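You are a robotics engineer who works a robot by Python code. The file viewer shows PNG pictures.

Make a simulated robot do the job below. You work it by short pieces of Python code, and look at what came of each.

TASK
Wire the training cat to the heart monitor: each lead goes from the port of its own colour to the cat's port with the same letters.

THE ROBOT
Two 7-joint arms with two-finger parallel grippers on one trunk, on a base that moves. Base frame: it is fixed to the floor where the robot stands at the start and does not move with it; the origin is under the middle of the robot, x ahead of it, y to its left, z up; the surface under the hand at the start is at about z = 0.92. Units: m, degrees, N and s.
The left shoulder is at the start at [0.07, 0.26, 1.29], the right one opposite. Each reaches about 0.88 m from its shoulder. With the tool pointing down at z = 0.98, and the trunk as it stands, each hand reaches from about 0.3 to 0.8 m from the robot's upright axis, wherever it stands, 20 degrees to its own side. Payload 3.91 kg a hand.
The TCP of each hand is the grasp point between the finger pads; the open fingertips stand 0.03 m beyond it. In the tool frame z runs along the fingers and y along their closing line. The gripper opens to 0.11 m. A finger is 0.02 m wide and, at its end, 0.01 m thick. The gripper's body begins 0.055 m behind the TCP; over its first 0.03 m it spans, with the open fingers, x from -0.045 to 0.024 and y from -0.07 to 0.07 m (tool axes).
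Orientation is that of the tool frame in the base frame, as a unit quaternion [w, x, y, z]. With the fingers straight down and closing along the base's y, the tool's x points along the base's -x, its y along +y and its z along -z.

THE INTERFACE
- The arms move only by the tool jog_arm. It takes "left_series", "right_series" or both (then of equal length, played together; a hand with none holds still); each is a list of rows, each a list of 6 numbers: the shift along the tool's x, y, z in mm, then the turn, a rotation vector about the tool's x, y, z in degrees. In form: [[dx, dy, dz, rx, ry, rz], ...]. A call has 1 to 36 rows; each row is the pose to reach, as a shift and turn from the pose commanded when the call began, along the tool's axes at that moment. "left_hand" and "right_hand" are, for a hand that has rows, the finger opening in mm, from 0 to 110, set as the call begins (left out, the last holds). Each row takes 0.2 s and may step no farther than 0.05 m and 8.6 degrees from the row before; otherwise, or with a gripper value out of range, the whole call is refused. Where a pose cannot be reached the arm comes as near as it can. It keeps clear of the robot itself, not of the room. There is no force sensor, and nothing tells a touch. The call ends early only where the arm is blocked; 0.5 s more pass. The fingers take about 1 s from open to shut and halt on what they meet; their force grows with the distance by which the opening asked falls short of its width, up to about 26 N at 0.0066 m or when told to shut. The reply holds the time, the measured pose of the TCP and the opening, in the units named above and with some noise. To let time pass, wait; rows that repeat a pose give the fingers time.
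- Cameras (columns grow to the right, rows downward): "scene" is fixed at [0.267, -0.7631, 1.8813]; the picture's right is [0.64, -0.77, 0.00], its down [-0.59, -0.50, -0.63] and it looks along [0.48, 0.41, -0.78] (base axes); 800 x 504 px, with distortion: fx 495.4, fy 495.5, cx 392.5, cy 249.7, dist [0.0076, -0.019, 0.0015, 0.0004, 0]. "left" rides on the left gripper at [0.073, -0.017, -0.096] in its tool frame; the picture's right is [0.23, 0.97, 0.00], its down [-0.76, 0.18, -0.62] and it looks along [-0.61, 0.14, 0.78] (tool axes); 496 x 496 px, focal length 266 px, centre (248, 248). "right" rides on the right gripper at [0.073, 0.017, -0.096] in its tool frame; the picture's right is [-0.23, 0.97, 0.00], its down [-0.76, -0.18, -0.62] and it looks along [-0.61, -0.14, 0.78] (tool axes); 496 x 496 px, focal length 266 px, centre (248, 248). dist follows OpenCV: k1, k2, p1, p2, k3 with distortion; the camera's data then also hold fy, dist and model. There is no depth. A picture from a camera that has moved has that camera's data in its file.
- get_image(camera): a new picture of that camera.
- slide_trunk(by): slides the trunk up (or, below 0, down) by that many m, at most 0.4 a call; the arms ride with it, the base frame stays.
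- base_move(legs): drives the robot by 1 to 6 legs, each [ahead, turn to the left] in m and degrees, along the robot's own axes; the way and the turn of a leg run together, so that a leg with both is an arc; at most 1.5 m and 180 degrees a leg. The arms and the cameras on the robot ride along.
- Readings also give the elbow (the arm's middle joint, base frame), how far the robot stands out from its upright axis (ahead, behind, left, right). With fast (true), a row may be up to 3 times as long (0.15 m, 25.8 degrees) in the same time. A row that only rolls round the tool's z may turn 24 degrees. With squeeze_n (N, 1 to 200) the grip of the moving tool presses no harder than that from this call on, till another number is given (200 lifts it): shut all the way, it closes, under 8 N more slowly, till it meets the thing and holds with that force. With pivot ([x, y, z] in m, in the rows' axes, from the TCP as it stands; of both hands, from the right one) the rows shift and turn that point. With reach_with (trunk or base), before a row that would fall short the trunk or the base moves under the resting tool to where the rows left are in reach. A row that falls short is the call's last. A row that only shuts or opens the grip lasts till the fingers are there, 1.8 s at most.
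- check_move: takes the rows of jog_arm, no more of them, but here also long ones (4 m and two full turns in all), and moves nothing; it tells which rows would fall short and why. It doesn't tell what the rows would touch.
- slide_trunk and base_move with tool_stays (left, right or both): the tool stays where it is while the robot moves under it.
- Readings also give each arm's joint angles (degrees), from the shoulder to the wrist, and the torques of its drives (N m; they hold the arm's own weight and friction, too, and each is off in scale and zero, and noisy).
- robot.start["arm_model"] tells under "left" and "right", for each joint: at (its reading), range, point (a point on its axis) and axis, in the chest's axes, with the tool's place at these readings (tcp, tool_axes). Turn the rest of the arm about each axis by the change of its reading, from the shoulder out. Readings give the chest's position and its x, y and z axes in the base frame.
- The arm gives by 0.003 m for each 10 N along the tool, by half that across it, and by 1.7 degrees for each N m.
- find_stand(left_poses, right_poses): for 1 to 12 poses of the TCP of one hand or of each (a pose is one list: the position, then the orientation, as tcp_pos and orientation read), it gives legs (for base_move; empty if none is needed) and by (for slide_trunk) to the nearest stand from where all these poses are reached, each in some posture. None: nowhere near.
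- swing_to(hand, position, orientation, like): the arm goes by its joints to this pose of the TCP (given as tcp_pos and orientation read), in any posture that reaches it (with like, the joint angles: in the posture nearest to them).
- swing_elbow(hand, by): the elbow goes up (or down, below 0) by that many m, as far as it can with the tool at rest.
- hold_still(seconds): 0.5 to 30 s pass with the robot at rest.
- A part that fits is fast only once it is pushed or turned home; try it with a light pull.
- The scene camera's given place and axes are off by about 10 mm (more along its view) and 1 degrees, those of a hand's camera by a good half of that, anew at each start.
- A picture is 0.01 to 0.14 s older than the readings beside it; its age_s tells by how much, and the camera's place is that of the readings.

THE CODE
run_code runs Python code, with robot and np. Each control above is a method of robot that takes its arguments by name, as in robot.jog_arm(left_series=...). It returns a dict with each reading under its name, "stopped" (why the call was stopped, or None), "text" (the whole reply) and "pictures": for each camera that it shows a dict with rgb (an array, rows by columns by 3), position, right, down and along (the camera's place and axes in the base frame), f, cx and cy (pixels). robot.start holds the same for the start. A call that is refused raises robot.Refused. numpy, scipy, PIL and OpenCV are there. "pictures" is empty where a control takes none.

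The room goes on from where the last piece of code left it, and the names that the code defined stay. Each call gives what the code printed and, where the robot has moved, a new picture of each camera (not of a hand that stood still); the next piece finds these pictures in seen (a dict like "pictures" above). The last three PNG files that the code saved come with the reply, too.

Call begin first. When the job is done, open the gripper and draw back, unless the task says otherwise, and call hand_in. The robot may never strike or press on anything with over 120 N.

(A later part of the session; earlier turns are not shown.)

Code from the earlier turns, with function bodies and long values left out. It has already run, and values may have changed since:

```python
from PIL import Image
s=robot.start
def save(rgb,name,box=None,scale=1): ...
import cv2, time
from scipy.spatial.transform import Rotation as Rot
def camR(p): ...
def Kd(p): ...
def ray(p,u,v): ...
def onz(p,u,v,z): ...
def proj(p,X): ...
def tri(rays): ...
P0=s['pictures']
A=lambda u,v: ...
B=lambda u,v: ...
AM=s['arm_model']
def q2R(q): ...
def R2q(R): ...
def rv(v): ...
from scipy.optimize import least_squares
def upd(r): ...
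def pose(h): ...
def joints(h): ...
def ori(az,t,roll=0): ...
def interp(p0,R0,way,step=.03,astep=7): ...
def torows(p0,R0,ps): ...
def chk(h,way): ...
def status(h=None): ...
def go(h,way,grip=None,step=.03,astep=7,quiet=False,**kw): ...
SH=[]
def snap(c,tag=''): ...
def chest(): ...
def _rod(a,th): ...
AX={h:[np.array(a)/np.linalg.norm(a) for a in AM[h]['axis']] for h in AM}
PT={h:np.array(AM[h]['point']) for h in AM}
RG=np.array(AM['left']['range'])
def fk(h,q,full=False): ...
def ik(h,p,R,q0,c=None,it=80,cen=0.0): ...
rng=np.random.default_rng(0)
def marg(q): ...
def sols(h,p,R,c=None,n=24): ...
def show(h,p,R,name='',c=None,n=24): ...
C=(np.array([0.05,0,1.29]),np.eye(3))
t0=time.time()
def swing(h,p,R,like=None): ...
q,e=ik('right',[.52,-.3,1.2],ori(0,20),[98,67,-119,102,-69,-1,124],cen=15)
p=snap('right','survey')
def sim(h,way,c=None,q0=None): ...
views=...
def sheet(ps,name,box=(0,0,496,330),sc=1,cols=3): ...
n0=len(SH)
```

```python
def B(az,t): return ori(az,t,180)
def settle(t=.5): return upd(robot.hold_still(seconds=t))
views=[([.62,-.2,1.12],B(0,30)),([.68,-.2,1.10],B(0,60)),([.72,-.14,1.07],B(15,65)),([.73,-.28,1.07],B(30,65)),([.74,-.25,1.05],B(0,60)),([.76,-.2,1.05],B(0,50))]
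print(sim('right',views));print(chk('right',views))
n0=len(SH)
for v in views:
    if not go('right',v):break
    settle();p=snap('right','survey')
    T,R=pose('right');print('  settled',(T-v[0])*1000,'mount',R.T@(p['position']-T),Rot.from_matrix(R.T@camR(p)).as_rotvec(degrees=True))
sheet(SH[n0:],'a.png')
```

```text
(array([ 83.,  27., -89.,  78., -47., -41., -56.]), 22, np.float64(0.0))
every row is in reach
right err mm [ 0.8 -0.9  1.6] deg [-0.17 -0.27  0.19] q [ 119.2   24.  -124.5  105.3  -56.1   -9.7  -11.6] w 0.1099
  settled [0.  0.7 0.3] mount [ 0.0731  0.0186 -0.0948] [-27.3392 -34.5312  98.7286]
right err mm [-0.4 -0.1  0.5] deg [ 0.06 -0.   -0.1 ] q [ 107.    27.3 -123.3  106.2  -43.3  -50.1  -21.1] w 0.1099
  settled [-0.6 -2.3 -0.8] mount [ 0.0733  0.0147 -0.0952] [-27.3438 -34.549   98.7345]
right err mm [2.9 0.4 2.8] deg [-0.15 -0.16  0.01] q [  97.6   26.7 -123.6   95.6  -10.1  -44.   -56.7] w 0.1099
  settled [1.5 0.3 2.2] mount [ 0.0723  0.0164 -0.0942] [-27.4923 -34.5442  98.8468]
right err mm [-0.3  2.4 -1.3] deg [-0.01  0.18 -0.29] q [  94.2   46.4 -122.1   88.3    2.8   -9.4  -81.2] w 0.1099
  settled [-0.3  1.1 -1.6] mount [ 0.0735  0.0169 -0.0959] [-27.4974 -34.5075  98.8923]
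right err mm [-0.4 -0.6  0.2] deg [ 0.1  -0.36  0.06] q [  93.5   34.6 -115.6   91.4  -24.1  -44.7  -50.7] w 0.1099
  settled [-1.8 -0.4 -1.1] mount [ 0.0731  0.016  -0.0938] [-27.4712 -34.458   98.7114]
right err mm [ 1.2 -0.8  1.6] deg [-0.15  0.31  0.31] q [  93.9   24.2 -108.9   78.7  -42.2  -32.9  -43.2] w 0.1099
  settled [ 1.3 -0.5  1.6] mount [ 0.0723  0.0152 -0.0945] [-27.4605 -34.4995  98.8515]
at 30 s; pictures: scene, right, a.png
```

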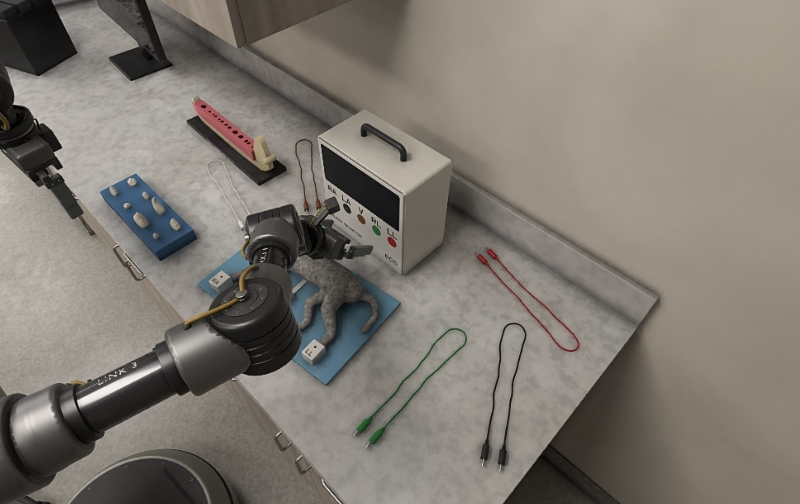

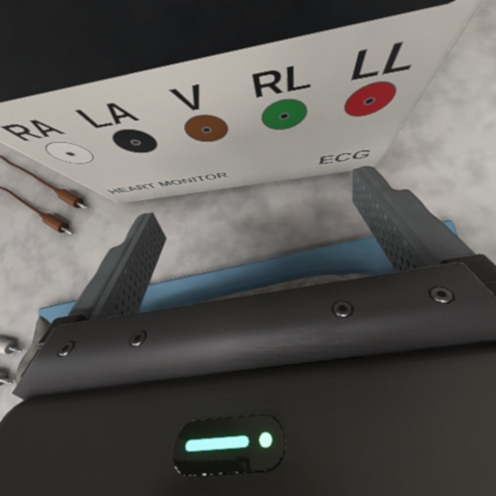

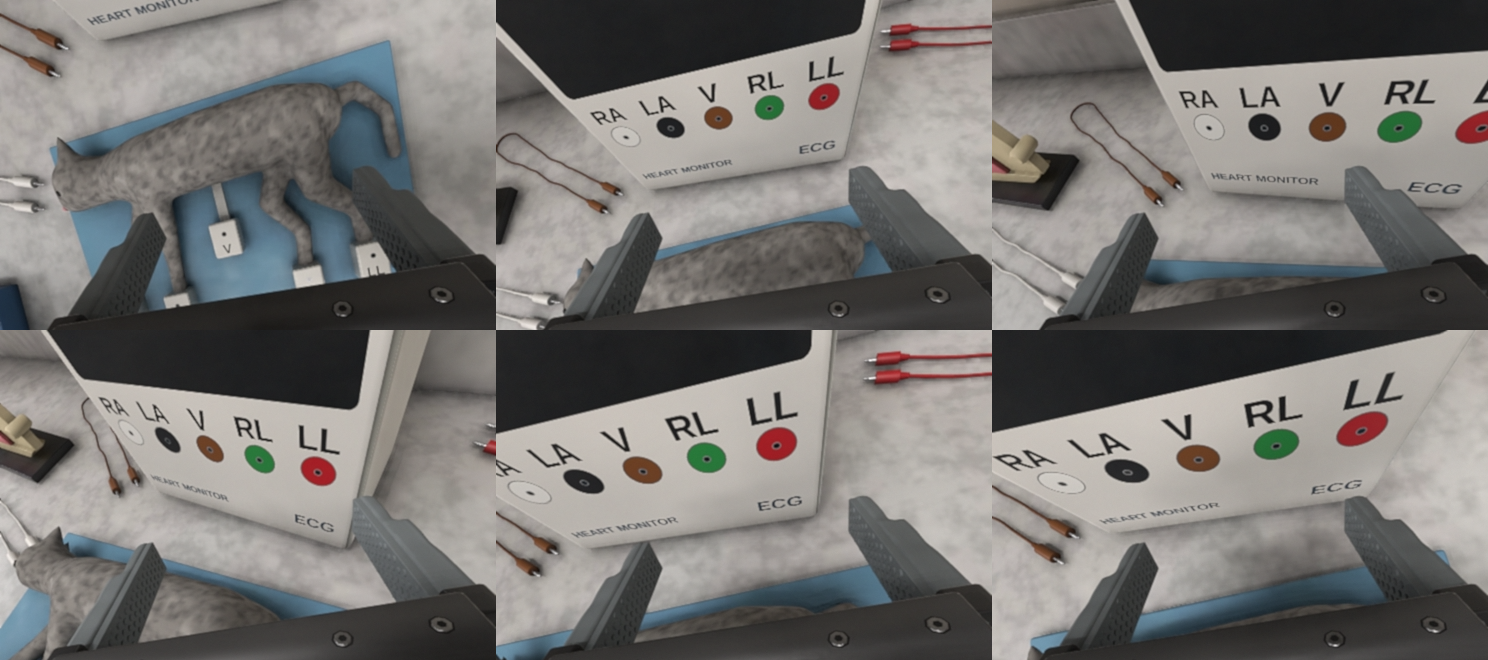

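```python
names=['RA','LA','V','RL','LL']
# rough from hand-picked pixels
X={}
rough={'mRA':[(8,(129,137)),(9,(217,128)),(10,(139,103)),(12,(70,154))],'mLA':[(8,(174,128)),(9,(272,128)),(10,(168,110)),(12,(135,142))],
'mV':[(8,(222,118)),(9,(335,128)),(10,(209,118)),(12,(206,129))],'mRL':[(8,(273,108)),(9,(407,128)),(10,(259,129)),(12,(284,115))],'mLL':[(8,(327,97)),(10,(318,142)),(12,(369,100))],
'cRA':[(2,(348,213)),(6,(84,214))],'cLA':[(1,(440,111)),(2,(290,194)),(6,(146,208))],'cV':[(2,(210,238)),(4,(160,196)),(6,(185,117))],'cRL':[(1,(270,159)),(2,(131,170)),(4,(213,99)),(6,(293,169))],'cLL':[(1,(209,187)),(3,(138,105)),(6,(370,135))]}
rough['mRA'][2]=(10,(131,103))
for k,l in rough.items():
    X[k],e=tri([ray(SH[i],*uv) for i,uv in l]);print(k,X[k],np.array(e)*1000)
def patches(ps,keys,name,XX=None,r=14,sc=4,pf=None):
    XX=XX or X;o=Image.new('RGB',(2*r*sc*len(ps),2*r*sc*len(keys)))
    for i,p in enumerate(ps):
        for j,k in enumerate(keys):
            uv=(pf or proj)(p,XX[k])
            if (XX[k]-p['position'])@p['along']<0 or not(0<uv[0]<496 and 0<uv[1]<330):continue
            M=np.array([[1/sc,0,uv[0]-r+.5/sc],[0,1/sc,uv[1]-r+.5/sc]])
            a=cv2.warpAffine(p['rgb'],M,(2*r*sc,2*r*sc),flags=cv2.INTER_CUBIC|cv2.WARP_INVERSE_MAP)
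            c=r*sc;a[c,:c-16]=a[c,c+16:]=a[:c-16,c]=a[c+16:,c]=(255,255,0)
            o.paste(Image.fromarray(a),(2*r*sc*i,2*r*sc*j))
    o.save(name)
patches(SH,list(rough),'a.png')
```

```text
mRA [ 0.8551 -0.0797  1.0234] [0.3399 1.0298 1.3826 2.1129]
mLA [ 0.8523 -0.1285  1.0228] [0.4214 1.1378 1.6779 2.0065]
mV [ 0.8472 -0.1782  1.0245] [0.6246 1.3532 1.7951 1.7532]
mRL [ 0.8442 -0.2273  1.0236] [0.5896 1.2516 1.3668 1.4787]
mLL [ 0.8401 -0.2766  1.0237] [0.254  1.0437 0.9597]
cRA [ 0.5479 -0.0108  0.9508] [0.2787 0.2787]
cLA [ 0.5397 -0.0782  0.9517] [1.1762 0.5366 1.1961]
cV [ 0.6116 -0.1502  0.9493] [0.5765 1.1486 1.1973]
cRL [ 0.5465 -0.2335  0.9523] [1.7016 0.8124 1.8629 0.9464]
cLL [ 0.562  -0.3026  0.9526] [1.2249 1.2892 0.7501]
at 30 s; pictures: a.png
```

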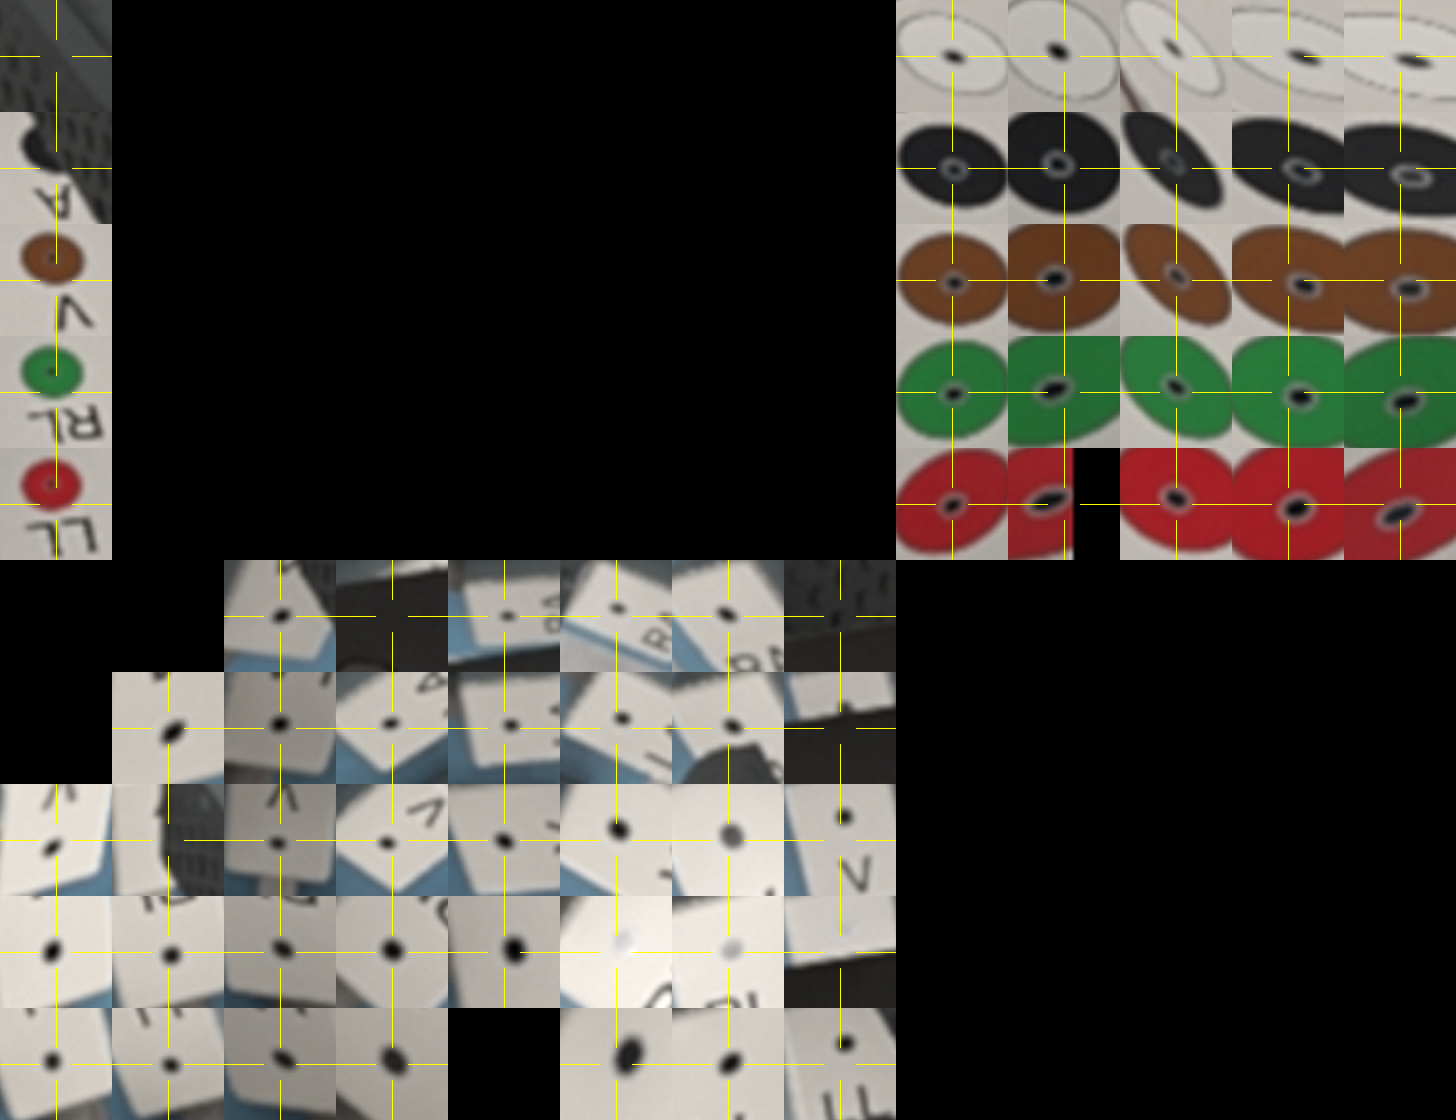

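```python
from scipy import ndimage as ndi
def findhole(p,uv,key,rad=8,dist=None):
    rgb=p['rgb'].astype(np.float32);sc=4;r=rad+10
    M=np.array([[1/sc,0,uv[0]-r],[0,1/sc,uv[1]-r]])
    a=cv2.warpAffine(rgb,M,(2*r*sc+1,2*r*sc+1),flags=cv2.INTER_CUBIC|cv2.WARP_INVERSE_MAP,borderMode=cv2.BORDER_REPLICATE)
    g=a.max(2) if key not in('mLA',) else a.mean(2)
    dist=dist or np.linalg.norm(X[key]-p['position']);sg=266*.0022/dist/1.5*sc
    d=ndi.gaussian_laplace(g,sg)*sg*sg
    yy,xx=np.mgrid[:g.shape[0],:g.shape[1]];m=(xx-r*sc)**2+(yy-r*sc)**2<(rad*sc)**2
    y,x=np.unravel_index(np.argmax(np.where(m,d,-1e9)),d.shape)
    lab,_=ndi.label(d>d[y,x]*.4);w=(lab==lab[y,x])*(d-d[y,x]*.4)
    return np.array([uv[0]-r+(w*xx).sum()/w.sum()/sc,uv[1]-r+(w*yy).sum()/w.sum()/sc]),d[y,x]
OBS=[]
vis={0:'mV mRL mLL cV cRL cLL',1:'cLA cRL cLL',2:'cRA cLA cV cRL cLL',3:'cLA cV cRL cLL',4:'cRA cLA cV cRL',5:'cRA cLA cV cLL',6:'cRA cLA cV cRL cLL',7:'cV cLL',8:'mRA mLA mV mRL mLL',9:'mRA mLA mV mRL',10:'mRA mV mRL mLL',11:'mRA mLA mV mRL mLL',12:'mRA mLA mV mRL mLL'}
for i,l in vis.items():
    for k in l.split():
        u0=proj(SH[i],X[k]);uv,d=findhole(SH[i],u0,k,rad=7 if k[0]=='c' or i==0 else 4.5);OBS.append((i,k,uv))
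def toolpose(p,src):
    st=p['st'];h=p['cam']
    if src=='tcp': return np.array(st[h+'_tcp_pos']),q2R(st[h+'_orientation'])
    if src=='fk':
        T,R=fk(h,st[h+'_joint angles']);cR=np.array(st['chest axes']).T;return np.array(st['chest position'])+cR@T,cR@R
    if src=='cam':
        R=camR(p)@MN[h][1].T;u,_,vt=np.linalg.svd(R);R=u@vt;return p['position']-R@MN[h][0],R
MN={'right':(np.array([.073,.017,-.096]),Rot.from_rotvec([-27.45,-34.51,98.8],degrees=True).as_matrix())}
pl=P0['left'];MN['left']=(np.array([.073,-.017,-.096]),Rot.from_matrix(q2R(s['left_orientation']).T@camR(pl)).as_matrix())
def BA(obs,src,h='right',fitf=False,verbose=True):
    keys=sorted({o[1] for o in obs});TP={i:toolpose(SH[i],src) for i in {o[0] for o in obs}}
    def res(x):
        tm=MN[h][0]+x[:3]/1000;Rm=MN[h][1]@rv(x[3:6]);f=266.3+x[6];out=[]
        for i,k,uv in obs:
            T,R=TP[i];Xk=x[7+3*keys.index(k):10+3*keys.index(k)]/1000
            c=(R@Rm).T@(Xk-T-R@tm);out+=list(f*c[:2]/c[2]+247.5-uv)
        return np.r_[out,x[6]*(0.01 if fitf else 100)]
    o=least_squares(res,np.r_[np.zeros(7),np.concatenate([X[k]*1000 for k in keys])],loss='soft_l1')
    e=o.fun[:-1].reshape(-1,2)
    print(src,'rms',np.sqrt((e**2).mean()),o.x[:7])
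    if verbose:
        for i in sorted(TP): print('  ',i,e[[j for j,ob in enumerate(obs) if ob[0]==i]].mean(0).round(2),e[[j for j,ob in enumerate(obs) if ob[0]==i]].std(0).round(2))
    return o.x[:7],{k:o.x[7+3*j:10+3*j]/1000 for j,k in enumerate(keys)}
for src in('tcp','cam','fk'):
    m,XX=BA(OBS,src);BA(OBS,src,fitf=True,verbose=False)
    if src=='cam':print(XX)
```

```text
Traceback (most recent call last):
  File "code10", line 18, in <module>
    u0=proj(SH[i],X[k]);uv,d=findhole(SH[i],u0,k,rad=7 if k[0]=='c' or i==0 else 4.5);OBS.append((i,k,uv))
                             ~~~~~~~~^^^^^^^^^^^^^^^^^^^^^^^^^^^^^^^^^^^^^^^^^^^^^^^^
  File "code10", line 6, in findhole
    a=cv2.warpAffine(rgb,M,(2*r*sc+1,2*r*sc+1),flags=cv2.INTER_CUBIC|cv2.WARP_INVERSE_MAP,borderMode=cv2.BORDER_REPLICATE)
cv2.error: OpenCV(4.12.0) :-1: error: (-5:Bad argument) in function 'warpAffine'
> Overload resolution failed:
>  - Can't parse 'dsize'. Sequence item with index 0 has a wrong type
>  - Can't parse 'dsize'. Sequence item with index 0 has a wrong type
at 30 s; pictures: none, as the robot has not moved
```

```python
def findhole(p,uv,key,rad=8,dist=None):
    rgb=p['rgb'].astype(np.float32);sc=4;r=int(rad+10)
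    M=np.array([[1/sc,0,uv[0]-r],[0,1/sc,uv[1]-r]])
    a=cv2.warpAffine(rgb,M,(2*r*sc+1,2*r*sc+1),flags=cv2.INTER_CUBIC|cv2.WARP_INVERSE_MAP,borderMode=cv2.BORDER_REPLICATE)
    g=a.max(2) if key not in('mLA',) else a.mean(2)
    dist=dist or np.linalg.norm(X[key]-p['position']);sg=266*.0022/dist/1.5*sc
    d=ndi.gaussian_laplace(g,sg)*sg*sg
    yy,xx=np.mgrid[:g.shape[0],:g.shape[1]];m=(xx-r*sc)**2+(yy-r*sc)**2<(rad*sc)**2
    y,x=np.unravel_index(np.argmax(np.where(m,d,-1e9)),d.shape)
    lab,_=ndi.label(d>d[y,x]*.4);w=(lab==lab[y,x])*(d-d[y,x]*.4)
    return np.array([uv[0]-r+(w*xx).sum()/w.sum()/sc,uv[1]-r+(w*yy).sum()/w.sum()/sc]),d[y,x]
OBS=[]
for i,l in vis.items():
    for k in l.split():
        u0=proj(SH[i],X[k]);uv,d=findhole(SH[i],u0,k,rad=7 if k[0]=='c' or i==0 else 4);OBS.append((i,k,uv))
def toolpose(p,src):
    st=p['st'];h=p['cam']
    if src=='tcp': return np.array(st[h+'_tcp_pos']),q2R(st[h+'_orientation'])
    if src=='fk':
        T,R=fk(h,st[h+'_joint angles']);cR=np.array(st['chest axes']).T;return np.array(st['chest position'])+cR@T,cR@R
    if src=='cam':
        R=camR(p)@MN[h][1].T;u,_,vt=np.linalg.svd(R);R=u@vt;return p['position']-R@MN[h][0],R
MN={'right':(np.array([.073,.017,-.096]),Rot.from_rotvec([-27.45,-34.51,98.8],degrees=True).as_matrix())}
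pl=P0['left'];MN['left']=(np.array([.073,-.017,-.096]),Rot.from_matrix(q2R(s['left_orientation']).T@camR(pl)).as_matrix())
def BA(obs,src,h='right',fitf=False,verbose=True):
    keys=sorted({o[1] for o in obs});TP={i:toolpose(SH[i],src) for i in {o[0] for o in obs}}
    def res(x):
        tm=MN[h][0]+x[:3]/1000;Rm=MN[h][1]@rv(x[3:6]);f=266.3+x[6];out=[]
        for i,k,uv in obs:
            T,R=TP[i];Xk=x[7+3*keys.index(k):10+3*keys.index(k)]/1000
            c=(R@Rm).T@(Xk-T-R@tm);out+=list(f*c[:2]/c[2]+247.5-uv)
        return np.r_[out,x[6]*(0.01 if fitf else 100)]
    o=least_squares(res,np.r_[np.zeros(7),np.concatenate([X[k]*1000 for k in keys])],loss='soft_l1')
    e=o.fun[:-1].reshape(-1,2)
    print(src,'rms',np.sqrt((e**2).mean()),o.x[:7])
    if verbose:
        for i in sorted(TP): print('  ',i,e[[j for j,ob in enumerate(obs) if ob[0]==i]].mean(0).round(2),e[[j for j,ob in enumerate(obs) if ob[0]==i]].std(0).round(2))
    return o.x[:7],{k:o.x[7+3*j:10+3*j]/1000 for j,k in enumerate(keys)}
for src in('tcp','cam','fk'):
    m,XX=BA(OBS,src);BA(OBS,src,fitf=True,verbose=False)
    if src=='cam':print(XX)
```

```text
tcp rms 2.120976613292906 [-1.1813  0.0403 -6.6903  0.2802 -0.3494 -0.0471  0.0001]
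   0 [-0.64 -5.65] [1.46 6.18]
   1 [-0.55 -0.31] [0.39 0.12]
   2 [0.45 1.15] [0.19 0.17]
   3 [ 0.69 -0.49] [0.18 0.4 ]
   4 [ 0.3 -0.1] [0.19 0.22]
   5 [-0.64 -0.72] [0.57 0.14]
   6 [-0.01  0.29] [0.36 0.21]
   7 [1.18 0.92] [0.5  0.32]
   8 [-0.96 -0.37] [0.46 0.14]
   9 [0.8  0.96] [0.66 0.1 ]
   10 [0.05 1.07] [0.19 0.17]
   11 [-0.14 -1.94] [0.18 0.29]
   12 [-0.09  0.1 ] [0.75 0.26]
tcp rms 1.9007247713314062 [  0.6341   0.3691 -11.3352   0.7201  -0.2985  -0.1157   6.606 ]
cam rms 2.0960546616049283 [ 3.6987 -1.3479 -4.5128 -0.4973  0.0528  0.1913  0.0001]
   0 [-0.39 -5.38] [1.53 6.48]
   1 [-1.17 -0.96] [0.26 0.25]
   2 [0.6  0.41] [0.16 0.27]
   3 [ 0.61 -0.36] [0.29 0.27]
   4 [-0.73 -0.46] [0.14 0.3 ]
   5 [-0.46  1.1 ] [0.21 0.33]
   6 [ 0.83 -0.35] [0.28 0.38]
   7 [0.04 1.57] [0.02 0.08]
   8 [-0.07 -0.6 ] [0.26 0.11]
   9 [0.19 0.51] [0.49 0.03]
   10 [0.28 1.11] [0.42 0.15]
   11 [-0.72 -0.32] [0.37 0.2 ]
   12 [ 0.24 -0.17] [0.86 0.28]
cam rms 1.9166595028513247 [ 5.1108 -1.1641 -7.7679 -0.1726  0.0974  0.1414  4.806 ]
{'cLA': array([ 0.5401, -0.0783,  0.9556]), 'cLL': array([ 0.562 , -0.3046,  0.9548]), 'cRA': array([ 0.549 , -0.0095,  0.9548]), 'cRL': array([ 0.5462, -0.2344,  0.9556]), 'cV': array([ 0.6135, -0.1512,  0.9542]), 'mLA': array([ 0.8531, -0.1258,  1.022 ]), 'mLL': array([ 0.839, -0.277,  1.024]), 'mRA': array([ 0.8544, -0.0773,  1.024 ]), 'mRL': array([ 0.8426, -0.227 ,  1.0244]), 'mV': array([ 0.8461, -0.1773,  1.0247])}
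fk rms 2.370060322416052 [ 2.5455 -3.9242 -7.5123 -0.1835  0.4769  0.0878  0.    ]
   0 [-0.71 -6.6 ] [1.9  6.63]
   1 [-0.11  1.75] [0.47 0.21]
   2 [-0.02 -0.1 ] [0.55 0.19]
   3 [-0.14 -1.16] [0.32 0.54]
   4 [0.92 0.73] [0.27 0.12]
   5 [-1.32  0.7 ] [0.53 0.36]
   6 [ 0.41 -0.64] [0.42 0.22]
   7 [0.83 0.43] [0.02 0.25]
   8 [0.13 0.09] [0.24 0.3 ]
   9 [ 0.24 -0.68] [0.62 0.49]
   10 [0.89 1.25] [0.57 0.47]
   11 [-0.54 -1.4 ] [0.35 0.48]
   12 [-0.53  0.68] [0.89 0.26]
fk rms 2.224647944614112 [  3.8436  -3.6518 -10.6588   0.1008   0.4911   0.0525   4.3419]
at 30 s; pictures: none, as the robot has not moved
```

```python
OBS=[o for o in OBS if not(o[0]==0 and o[1][0]=='m')]
for k,uv in [('mLL',(289.6,247.6)),('mRL',(317.6,243.8)),('mV',(345.8,239.8))]:
    OBS.append((0,k,findhole(SH[0],uv,k,rad=2)[0]))
_tp=toolpose
def toolpose(p,src):
    if src=='avg':
        a=_tp(p,'tcp');b=_tp(p,'cam');return (a[0]+b[0])/2,Rot.from_matrix([a[1],b[1]]).mean().as_matrix()
    if src=='avg3':
        l=[_tp(p,k) for k in('tcp','cam','fk')];return np.mean([a[0] for a in l],0),Rot.from_matrix([a[1] for a in l]).mean().as_matrix()
    return _tp(p,src)
for src in('tcp','cam','fk','avg','avg3'):
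    m,XX=BA(OBS,src,verbose=src=='avg');BA(OBS,src,fitf=True,verbose=False)
for p in SH:
    a=_tp(p,'tcp');b=_tp(p,'cam');c=_tp(p,'fk')
    print(p['i'],((b[0]-a[0])*1000).round(1),Rot.from_matrix(b[1]@a[1].T).as_rotvec(degrees=True).round(2),'|',((c[0]-a[0])*1000).round(1),Rot.from_matrix(c[1]@a[1].T).as_rotvec(degrees=True).round(2),p['st']['chest position'],p['st']['robot x, y, heading'])
```

```text
tcp rms 0.7314655448754379 [-0.2578 -0.6877 -7.3849 -0.0062 -0.1905  0.0913 -0.    ]
tcp rms 0.7207539432106304 [-0.9715 -0.6874 -5.9869 -0.0769 -0.2265  0.0901 -1.8634]
cam rms 0.6644450097166733 [ 4.4828 -1.6909 -5.168  -0.8003  0.1459  0.3106 -0.0001]
cam rms 0.6499052947183789 [ 3.5737 -1.6983 -3.5596 -0.876   0.1046  0.314  -2.252 ]
fk rms 0.807013074720996 [ 2.8117 -4.3158 -8.0107 -0.3143  0.5593  0.1593 -0.    ]
fk rms 0.8047394881671869 [ 2.4853 -4.3196 -7.3047 -0.3558  0.5446  0.1596 -0.9208]
avg rms 0.5839315660955293 [ 2.1008 -1.1107 -6.3057 -0.404  -0.0352  0.1989 -0.0001]
   0 [0.28 0.12] [0.12 0.23]
   1 [-0.61 -1.  ] [0.27 0.09]
   2 [0.18 0.75] [0.15 0.23]
   3 [ 0.67 -0.38] [0.11 0.18]
   4 [-0.38 -0.45] [0.19 0.17]
   5 [-0.56  0.16] [0.3  0.16]
   6 [0.22 0.05] [0.17 0.12]
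   7 [0.43 0.49] [0.12 0.03]
   8 [-0.63 -0.77] [0.37 0.16]
   9 [0.   0.57] [0.39 0.15]
   10 [0.07 0.96] [0.14 0.18]
   11 [-0.   -0.93] [0.2  0.22]
   12 [0.36 0.31] [0.9  0.31]
avg rms 0.5690961511643372 [ 1.233  -1.138  -4.7003 -0.4805 -0.0743  0.2044 -2.1865]
avg3 rms 0.527985727284517 [ 2.1564 -2.0363 -6.9451 -0.3472  0.1349  0.1738 -0.    ]
avg3 rms 0.5161420821318977 [ 1.4676 -2.0772 -5.5517 -0.4223  0.1077  0.1776 -1.8613]
0 [-0.7 -0.1 -1.6] [-0.14 -0.08  0.09] | [-0.3 -0.7  1. ] [-0.11 -0.14  0.11] [0.0004, -0.0013, 1.2911] [0.0003, 0.0, -0.1]
1 [ 1.9  0.7 -0.1] [-0.11 -0.02  0.08] | [-1.2  0.4 -1. ] [-0.15  0.12  0.06] [-0.0001, 0.0006, 1.289] [0.0003, 0.0, -0.1]
2 [ 1.8 -0.1  0.1] [0.1  0.03 0.13] | [0.5 0.9 0.5] [ 0.14 -0.02  0.07] [0.0002, -0.0002, 1.2883] [0.0003, 0.0, -0.1]
3 [ 1.   1.  -0.5] [-0.14  0.11  0.08] | [-0.6  1.5 -0.7] [0.06 0.03 0.02] [0.0002, 0.0002, 1.2888] [0.0003, 0.0, -0.1]
4 [-0.7  0.8 -0.3] [0.1  0.07 0.08] | [-0.3 -0.5 -0.4] [ 0.02  0.06 -0.03] [0.0007, -0.0, 1.289] [0.0003, 0.0, -0.1]
5 [ 0.7 -0.5 -2.5] [ 0.03  0.   -0.  ] | [-0.5 -1.4 -0.1] [-0.01  0.03 -0.  ] [-0.0002, -0.001, 1.2904] [0.0003, 0.0, -0.1]
6 [-0.5  0.7  0. ] [0.1  0.04 0.04] | [-0.5  0.1  2.3] [ 0.03 -0.06  0.02] [0.0001, 0.0011, 1.2908] [0.0003, 0.0, -0.1]
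7 [ 0.8 -1.5 -1. ] [ 0.06 -0.06  0.09] | [ 0.7 -0.3  0.8] [ 0.12 -0.12 -0.05] [0.001, 0.0013, 1.2898] [0.0003, 0.0, -0.1]
8 [ 0.9  2.5 -0.1] [ 0.02 -0.05  0.11] | [0.5 1.8 1.5] [-0.03 -0.06  0.12] [0.0003, 0.0002, 1.2878] [0.0003, 0.0, -0.1]
9 [ 1.1  0.9 -1.4] [ 0.02  0.05 -0.04] | [ 0.1  1.2 -1.3] [ 0.02  0.06 -0.19] [0.0001, 0.0012, 1.2895] [0.0003, 0.0, -0.1]
10 [0.2 0.2 0.4] [ 0.03  0.05 -0.09] | [0.3 1.5 1.4] [-0.09 -0.04 -0.09] [0.0007, 0.0009, 1.2907] [0.0003, 0.0, -0.1]
11 [ 1.9  0.9 -1. ] [-0.09 -0.01  0.04] | [ 1.2 -0.1  0.2] [-0.1   0.08  0.08] [0.0006, -0.0006, 1.286] [0.0003, 0.0, -0.1]
12 [ 0.7  1.8 -1.5] [ 0.01 -0.   -0.05] | [ 0.6 -0.1 -0.5] [-0.16 -0.06 -0.09] [0.0006, -0.0008, 1.286] [0.0003, 0.0, -0.1]
at 30 s; pictures: none, as the robot has not moved
```

```python
go('right',[([.66,-.3,1.14],B(0,40)),([.58,-.5,1.10],B(0,10))])
def grip(h,w,n=2,**kw):
    r=upd(robot.jog_arm(**{h+'_series':[[0]*6]*n,h+'_hand':w},**kw))
    if r['stopped']:print('STOPPED',r['stopped'])
    return r[h+'_gripper_width']
n0=len(SH)
for w in(110,80,50,25,13,0):
    print(grip('right',w,6));settle();snap('right','fing')
FR=SH[n0:]
sheet(FR[:3],'a.png',(100,140,420,320),2.4,2);sheet(FR[3:],'b.png',(180,150,340,320),4,2)
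```

```text
right err mm [-1.1  1.6 -2.4] deg [ 0.23 -0.1   0.02] q [ 114.8   53.6 -119.9   81.6  -73.3   11.2  -62.6] w 0.1099
0.1099
0.0803
0.05
0.0248
0.013
0.0
at 47 s; pictures: scene, right, a.png, b.png
```

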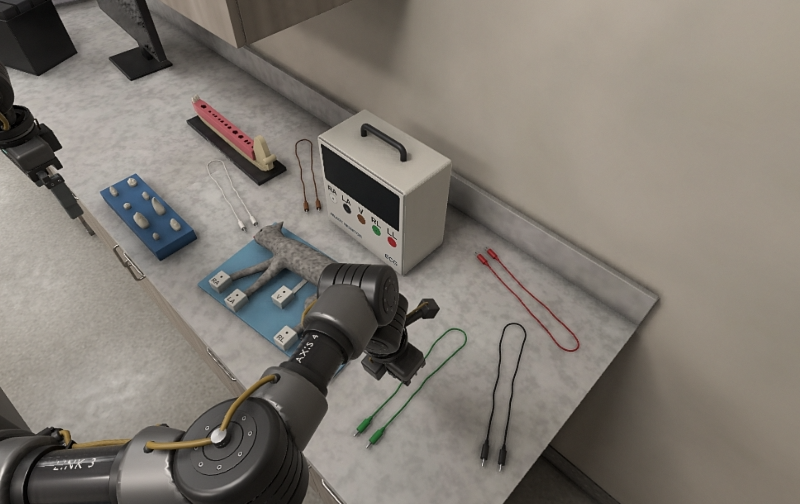

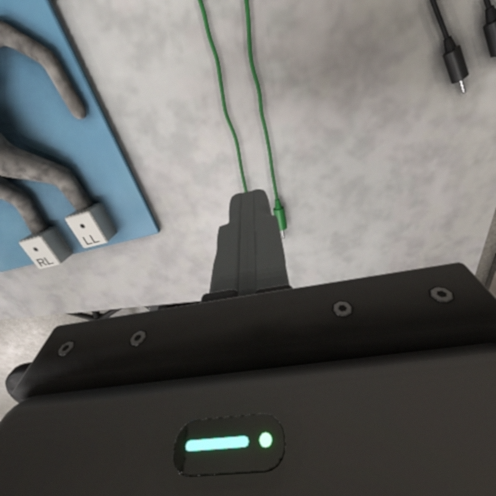

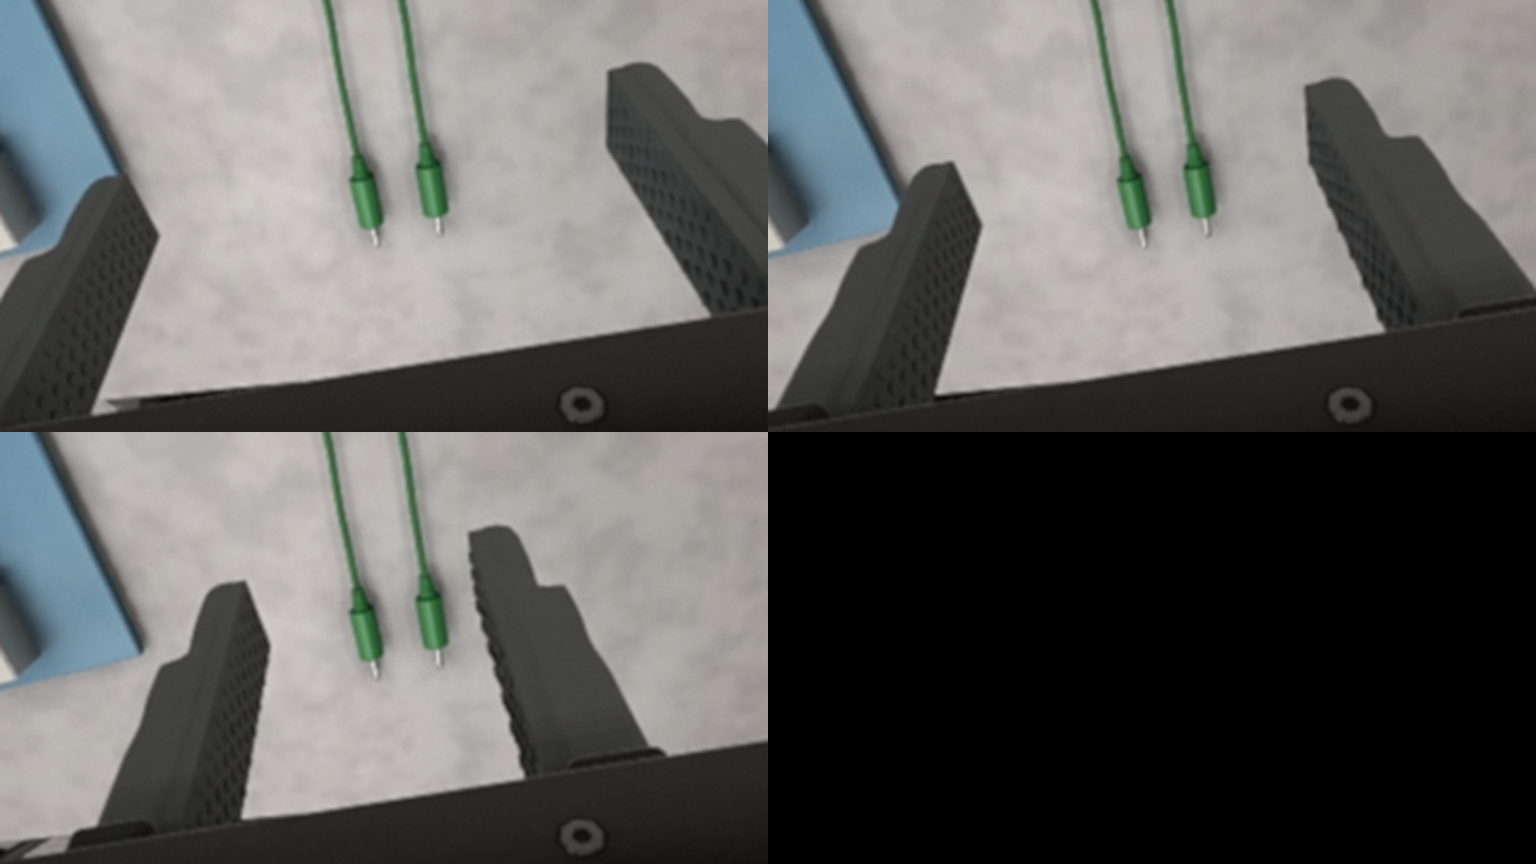

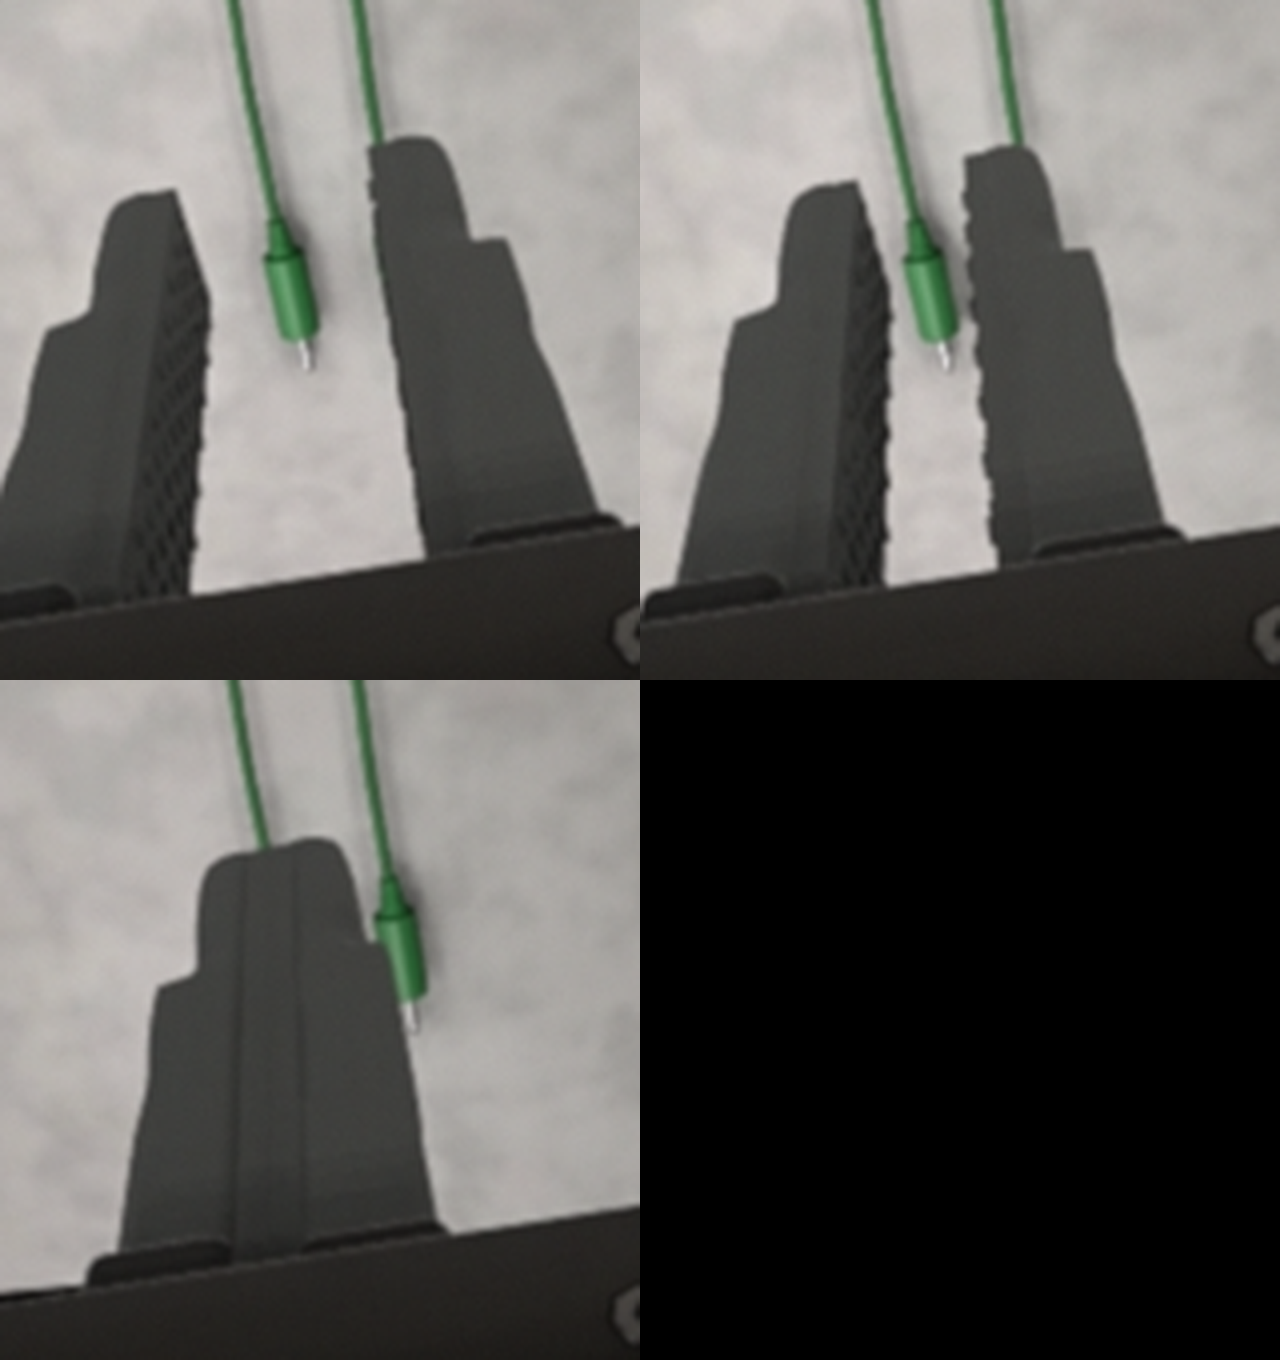

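```python
m,XX=BA(OBS,'avg',verbose=False);X.update(XX)
MT={'right':(MN['right'][0]+m[:3]/1000,MN['right'][1]@rv(m[3:6])),'left':MN['left']}
def tray(h,uv):
    t,R=MT[h];r=R@np.array([(uv[0]-247.5)/266.3,(uv[1]-247.5)/266.3,1]);return t,r/np.linalg.norm(r)
def tproj(h,P):
    t,R=MT[h];c=(np.atleast_2d(P)-t)@R;return (266.3*c[:,:2]/c[:,2:]+247.5).squeeze()
a_=lambda x,y:(100+x/2.4-.5,140+y/2.4-.5);b_=lambda x,y:(180+x/4-.5,150+y/4-.5)
near=[(-.05495,a_(123,175)),(.05495,a_(609,70)),(-.04015,a_(184,162)),(.04015,a_(536,86)),(-.025,a_(245,149)),(.025,a_(470,101)),(-.0124,b_(175,189)),(.0124,b_(368,147)),(-.0065,b_(217,180)),(.0065,b_(325,158))]
far=[(-.05495,a_(159,236)),(.05495,a_(607,147)),(-.04015,a_(214,225)),(.04015,a_(541,160)),(-.025,a_(270,213)),(-.0124,b_(210,298))]
for l in(near,far):
    P,e=tri([(tray('right',uv)[0]-np.array([0,y,0]),tray('right',uv)[1]) for y,uv in l]);print(P,np.array(e)*1000)
grip('right',60,3)
views=[([.46,.1,1.2],ori(0,0)),([.48,.05,1.13],ori(30,0)),([.52,.0,1.12],ori(90,0)),([.55,-.05,1.10],ori(150,0)),([.58,-.1,1.10],B(0,0)),([.6,-.05,1.10],B(-50,20)),([.56,-.08,1.08],B(-90,45)),([.70,-.06,1.10],B(-30,60)),([.73,-.12,1.06],B(-10,60))]
print(sim('left',views));print(chk('left',views))
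```

```text
avg rms 0.5839315660955293 [ 2.1008 -1.1107 -6.3057 -0.404  -0.0352  0.1989 -0.0001]
[0.0114 0.0008 0.0255] [0.1396 0.4251 0.2211 0.5985 0.2055 0.5954 0.5728 0.7939 0.6632 0.9457]
[-0.0077  0.0004  0.0268] [0.316  0.2476 0.2587 0.2111 0.2698 0.6451]
(array([ 80.,  -9., -90.,  58., -34., -52., -63.]), 1, np.float64(10.1))
left hand would fall short: row 5, 6 (row 5: the arm would meet the robot's body; short by 0.032 m and 179.0 degrees; another posture of the arm reaches the last pose; with reach_with the robot looks for a place from which the rows are in reach)
at 48 s; pictures: scene, right
```

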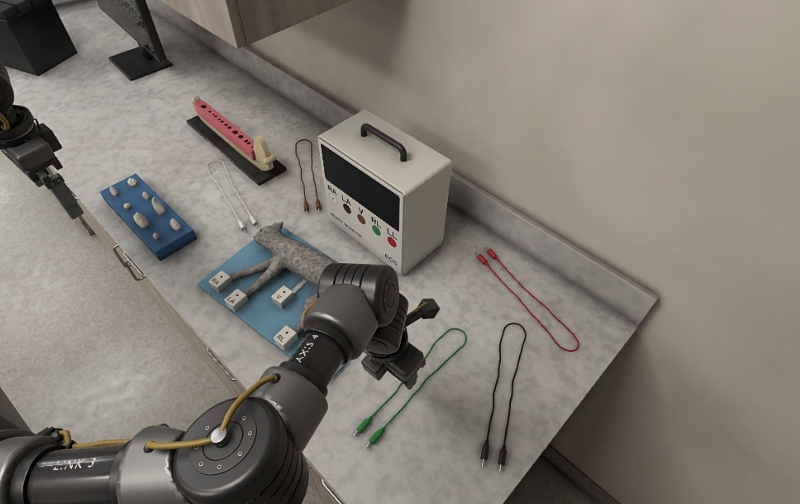

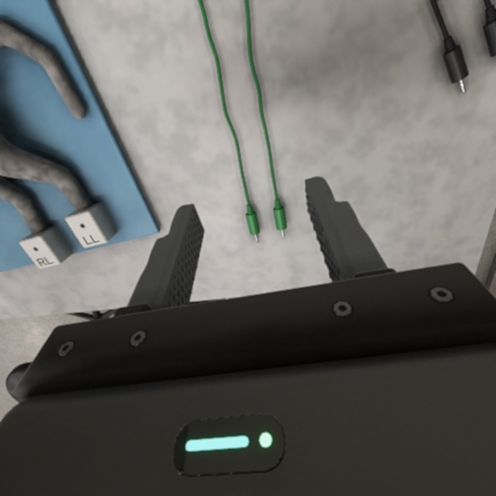

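```python
views=[([.46,.1,1.2],ori(0,0)),([.48,.02,1.13],ori(10,0)),([.52,-.02,1.12],ori(70,0)),([.55,-.05,1.10],ori(130,0)),([.58,-.08,1.10],B(0,0)),([.6,-.05,1.10],B(-50,20)),([.56,-.08,1.08],B(-80,45)),([.68,-.04,1.11],B(-35,60)),([.72,-.08,1.08],B(-25,62))]
print(sim('left',views))
nL=len(SH)
for v in views:
    t=chk('left',[v])
    if 'every row' not in t: print(t);break
    if not go('left',v):break
    settle();p=snap('left','survey')
sheet(SH[nL:],'a.png')
print(nL,len(SH))
```

```text
(array([ 84.,   5., -96.,  76., -27., -42., -69.]), 1, np.float64(0.7))
left err mm [ 0.3  0.6 -0.7] deg [0. 0. 0.] q [ 133.1   12.7 -117.3  111.3  -59.1   33.3 -172.4] w 0.1099
left err mm [-1.3  0.6  1.3] deg [-0.11 -0.01 -0.02] q [ 122.8    0.5 -116.7  100.7  -58.    27.6 -159.8] w 0.1099
left err mm [-1.   0.6  0. ] deg [-0.13  0.19  0.05] q [ 115.3   -5.4 -112.2   83.4  -68.2   27.9 -110.7] w 0.1099
left err mm [ 0.5 -1.1 -0.2] deg [0.2  0.16 0.1 ] q [ 110.2  -12.7 -113.1   66.7  -72.3   28.9  -60.2] w 0.1099
left err mm [ 0.1 -1.3 -0.4] deg [ 0.23 -0.34 -0.  ] q [ 109.1  -22.5 -121.2   47.2  -72.7   38.5  -19.3] w 0.1099
left err mm [0.  3.6 0.1] deg [-0.35 -0.05 -0.04] q [ 112.7   -1.7 -118.7   81.   -46.8   14.9  -50.5] w 0.1099
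left err mm [-0.2  0.   0.7] deg [ 0.13 -0.41  0.01] q [ 102.8   11.2 -116.5   93.8  -20.2    6.   -81.2] w 0.1099
left err mm [-0.2 -1.2 -0.1] deg [-0.    0.15  0.17] q [  98.9   12.2 -112.9   91.4  -21.8  -31.5  -56.6] w 0.1099
left err mm [ 0.6  1.3 -0.2] deg [-0.21 -0.12 -0.04] q [  93.1    1.7 -112.    75.9  -23.8  -37.1  -52.9] w 0.1099
19 28
at 70 s; pictures: scene, left, a.png
```

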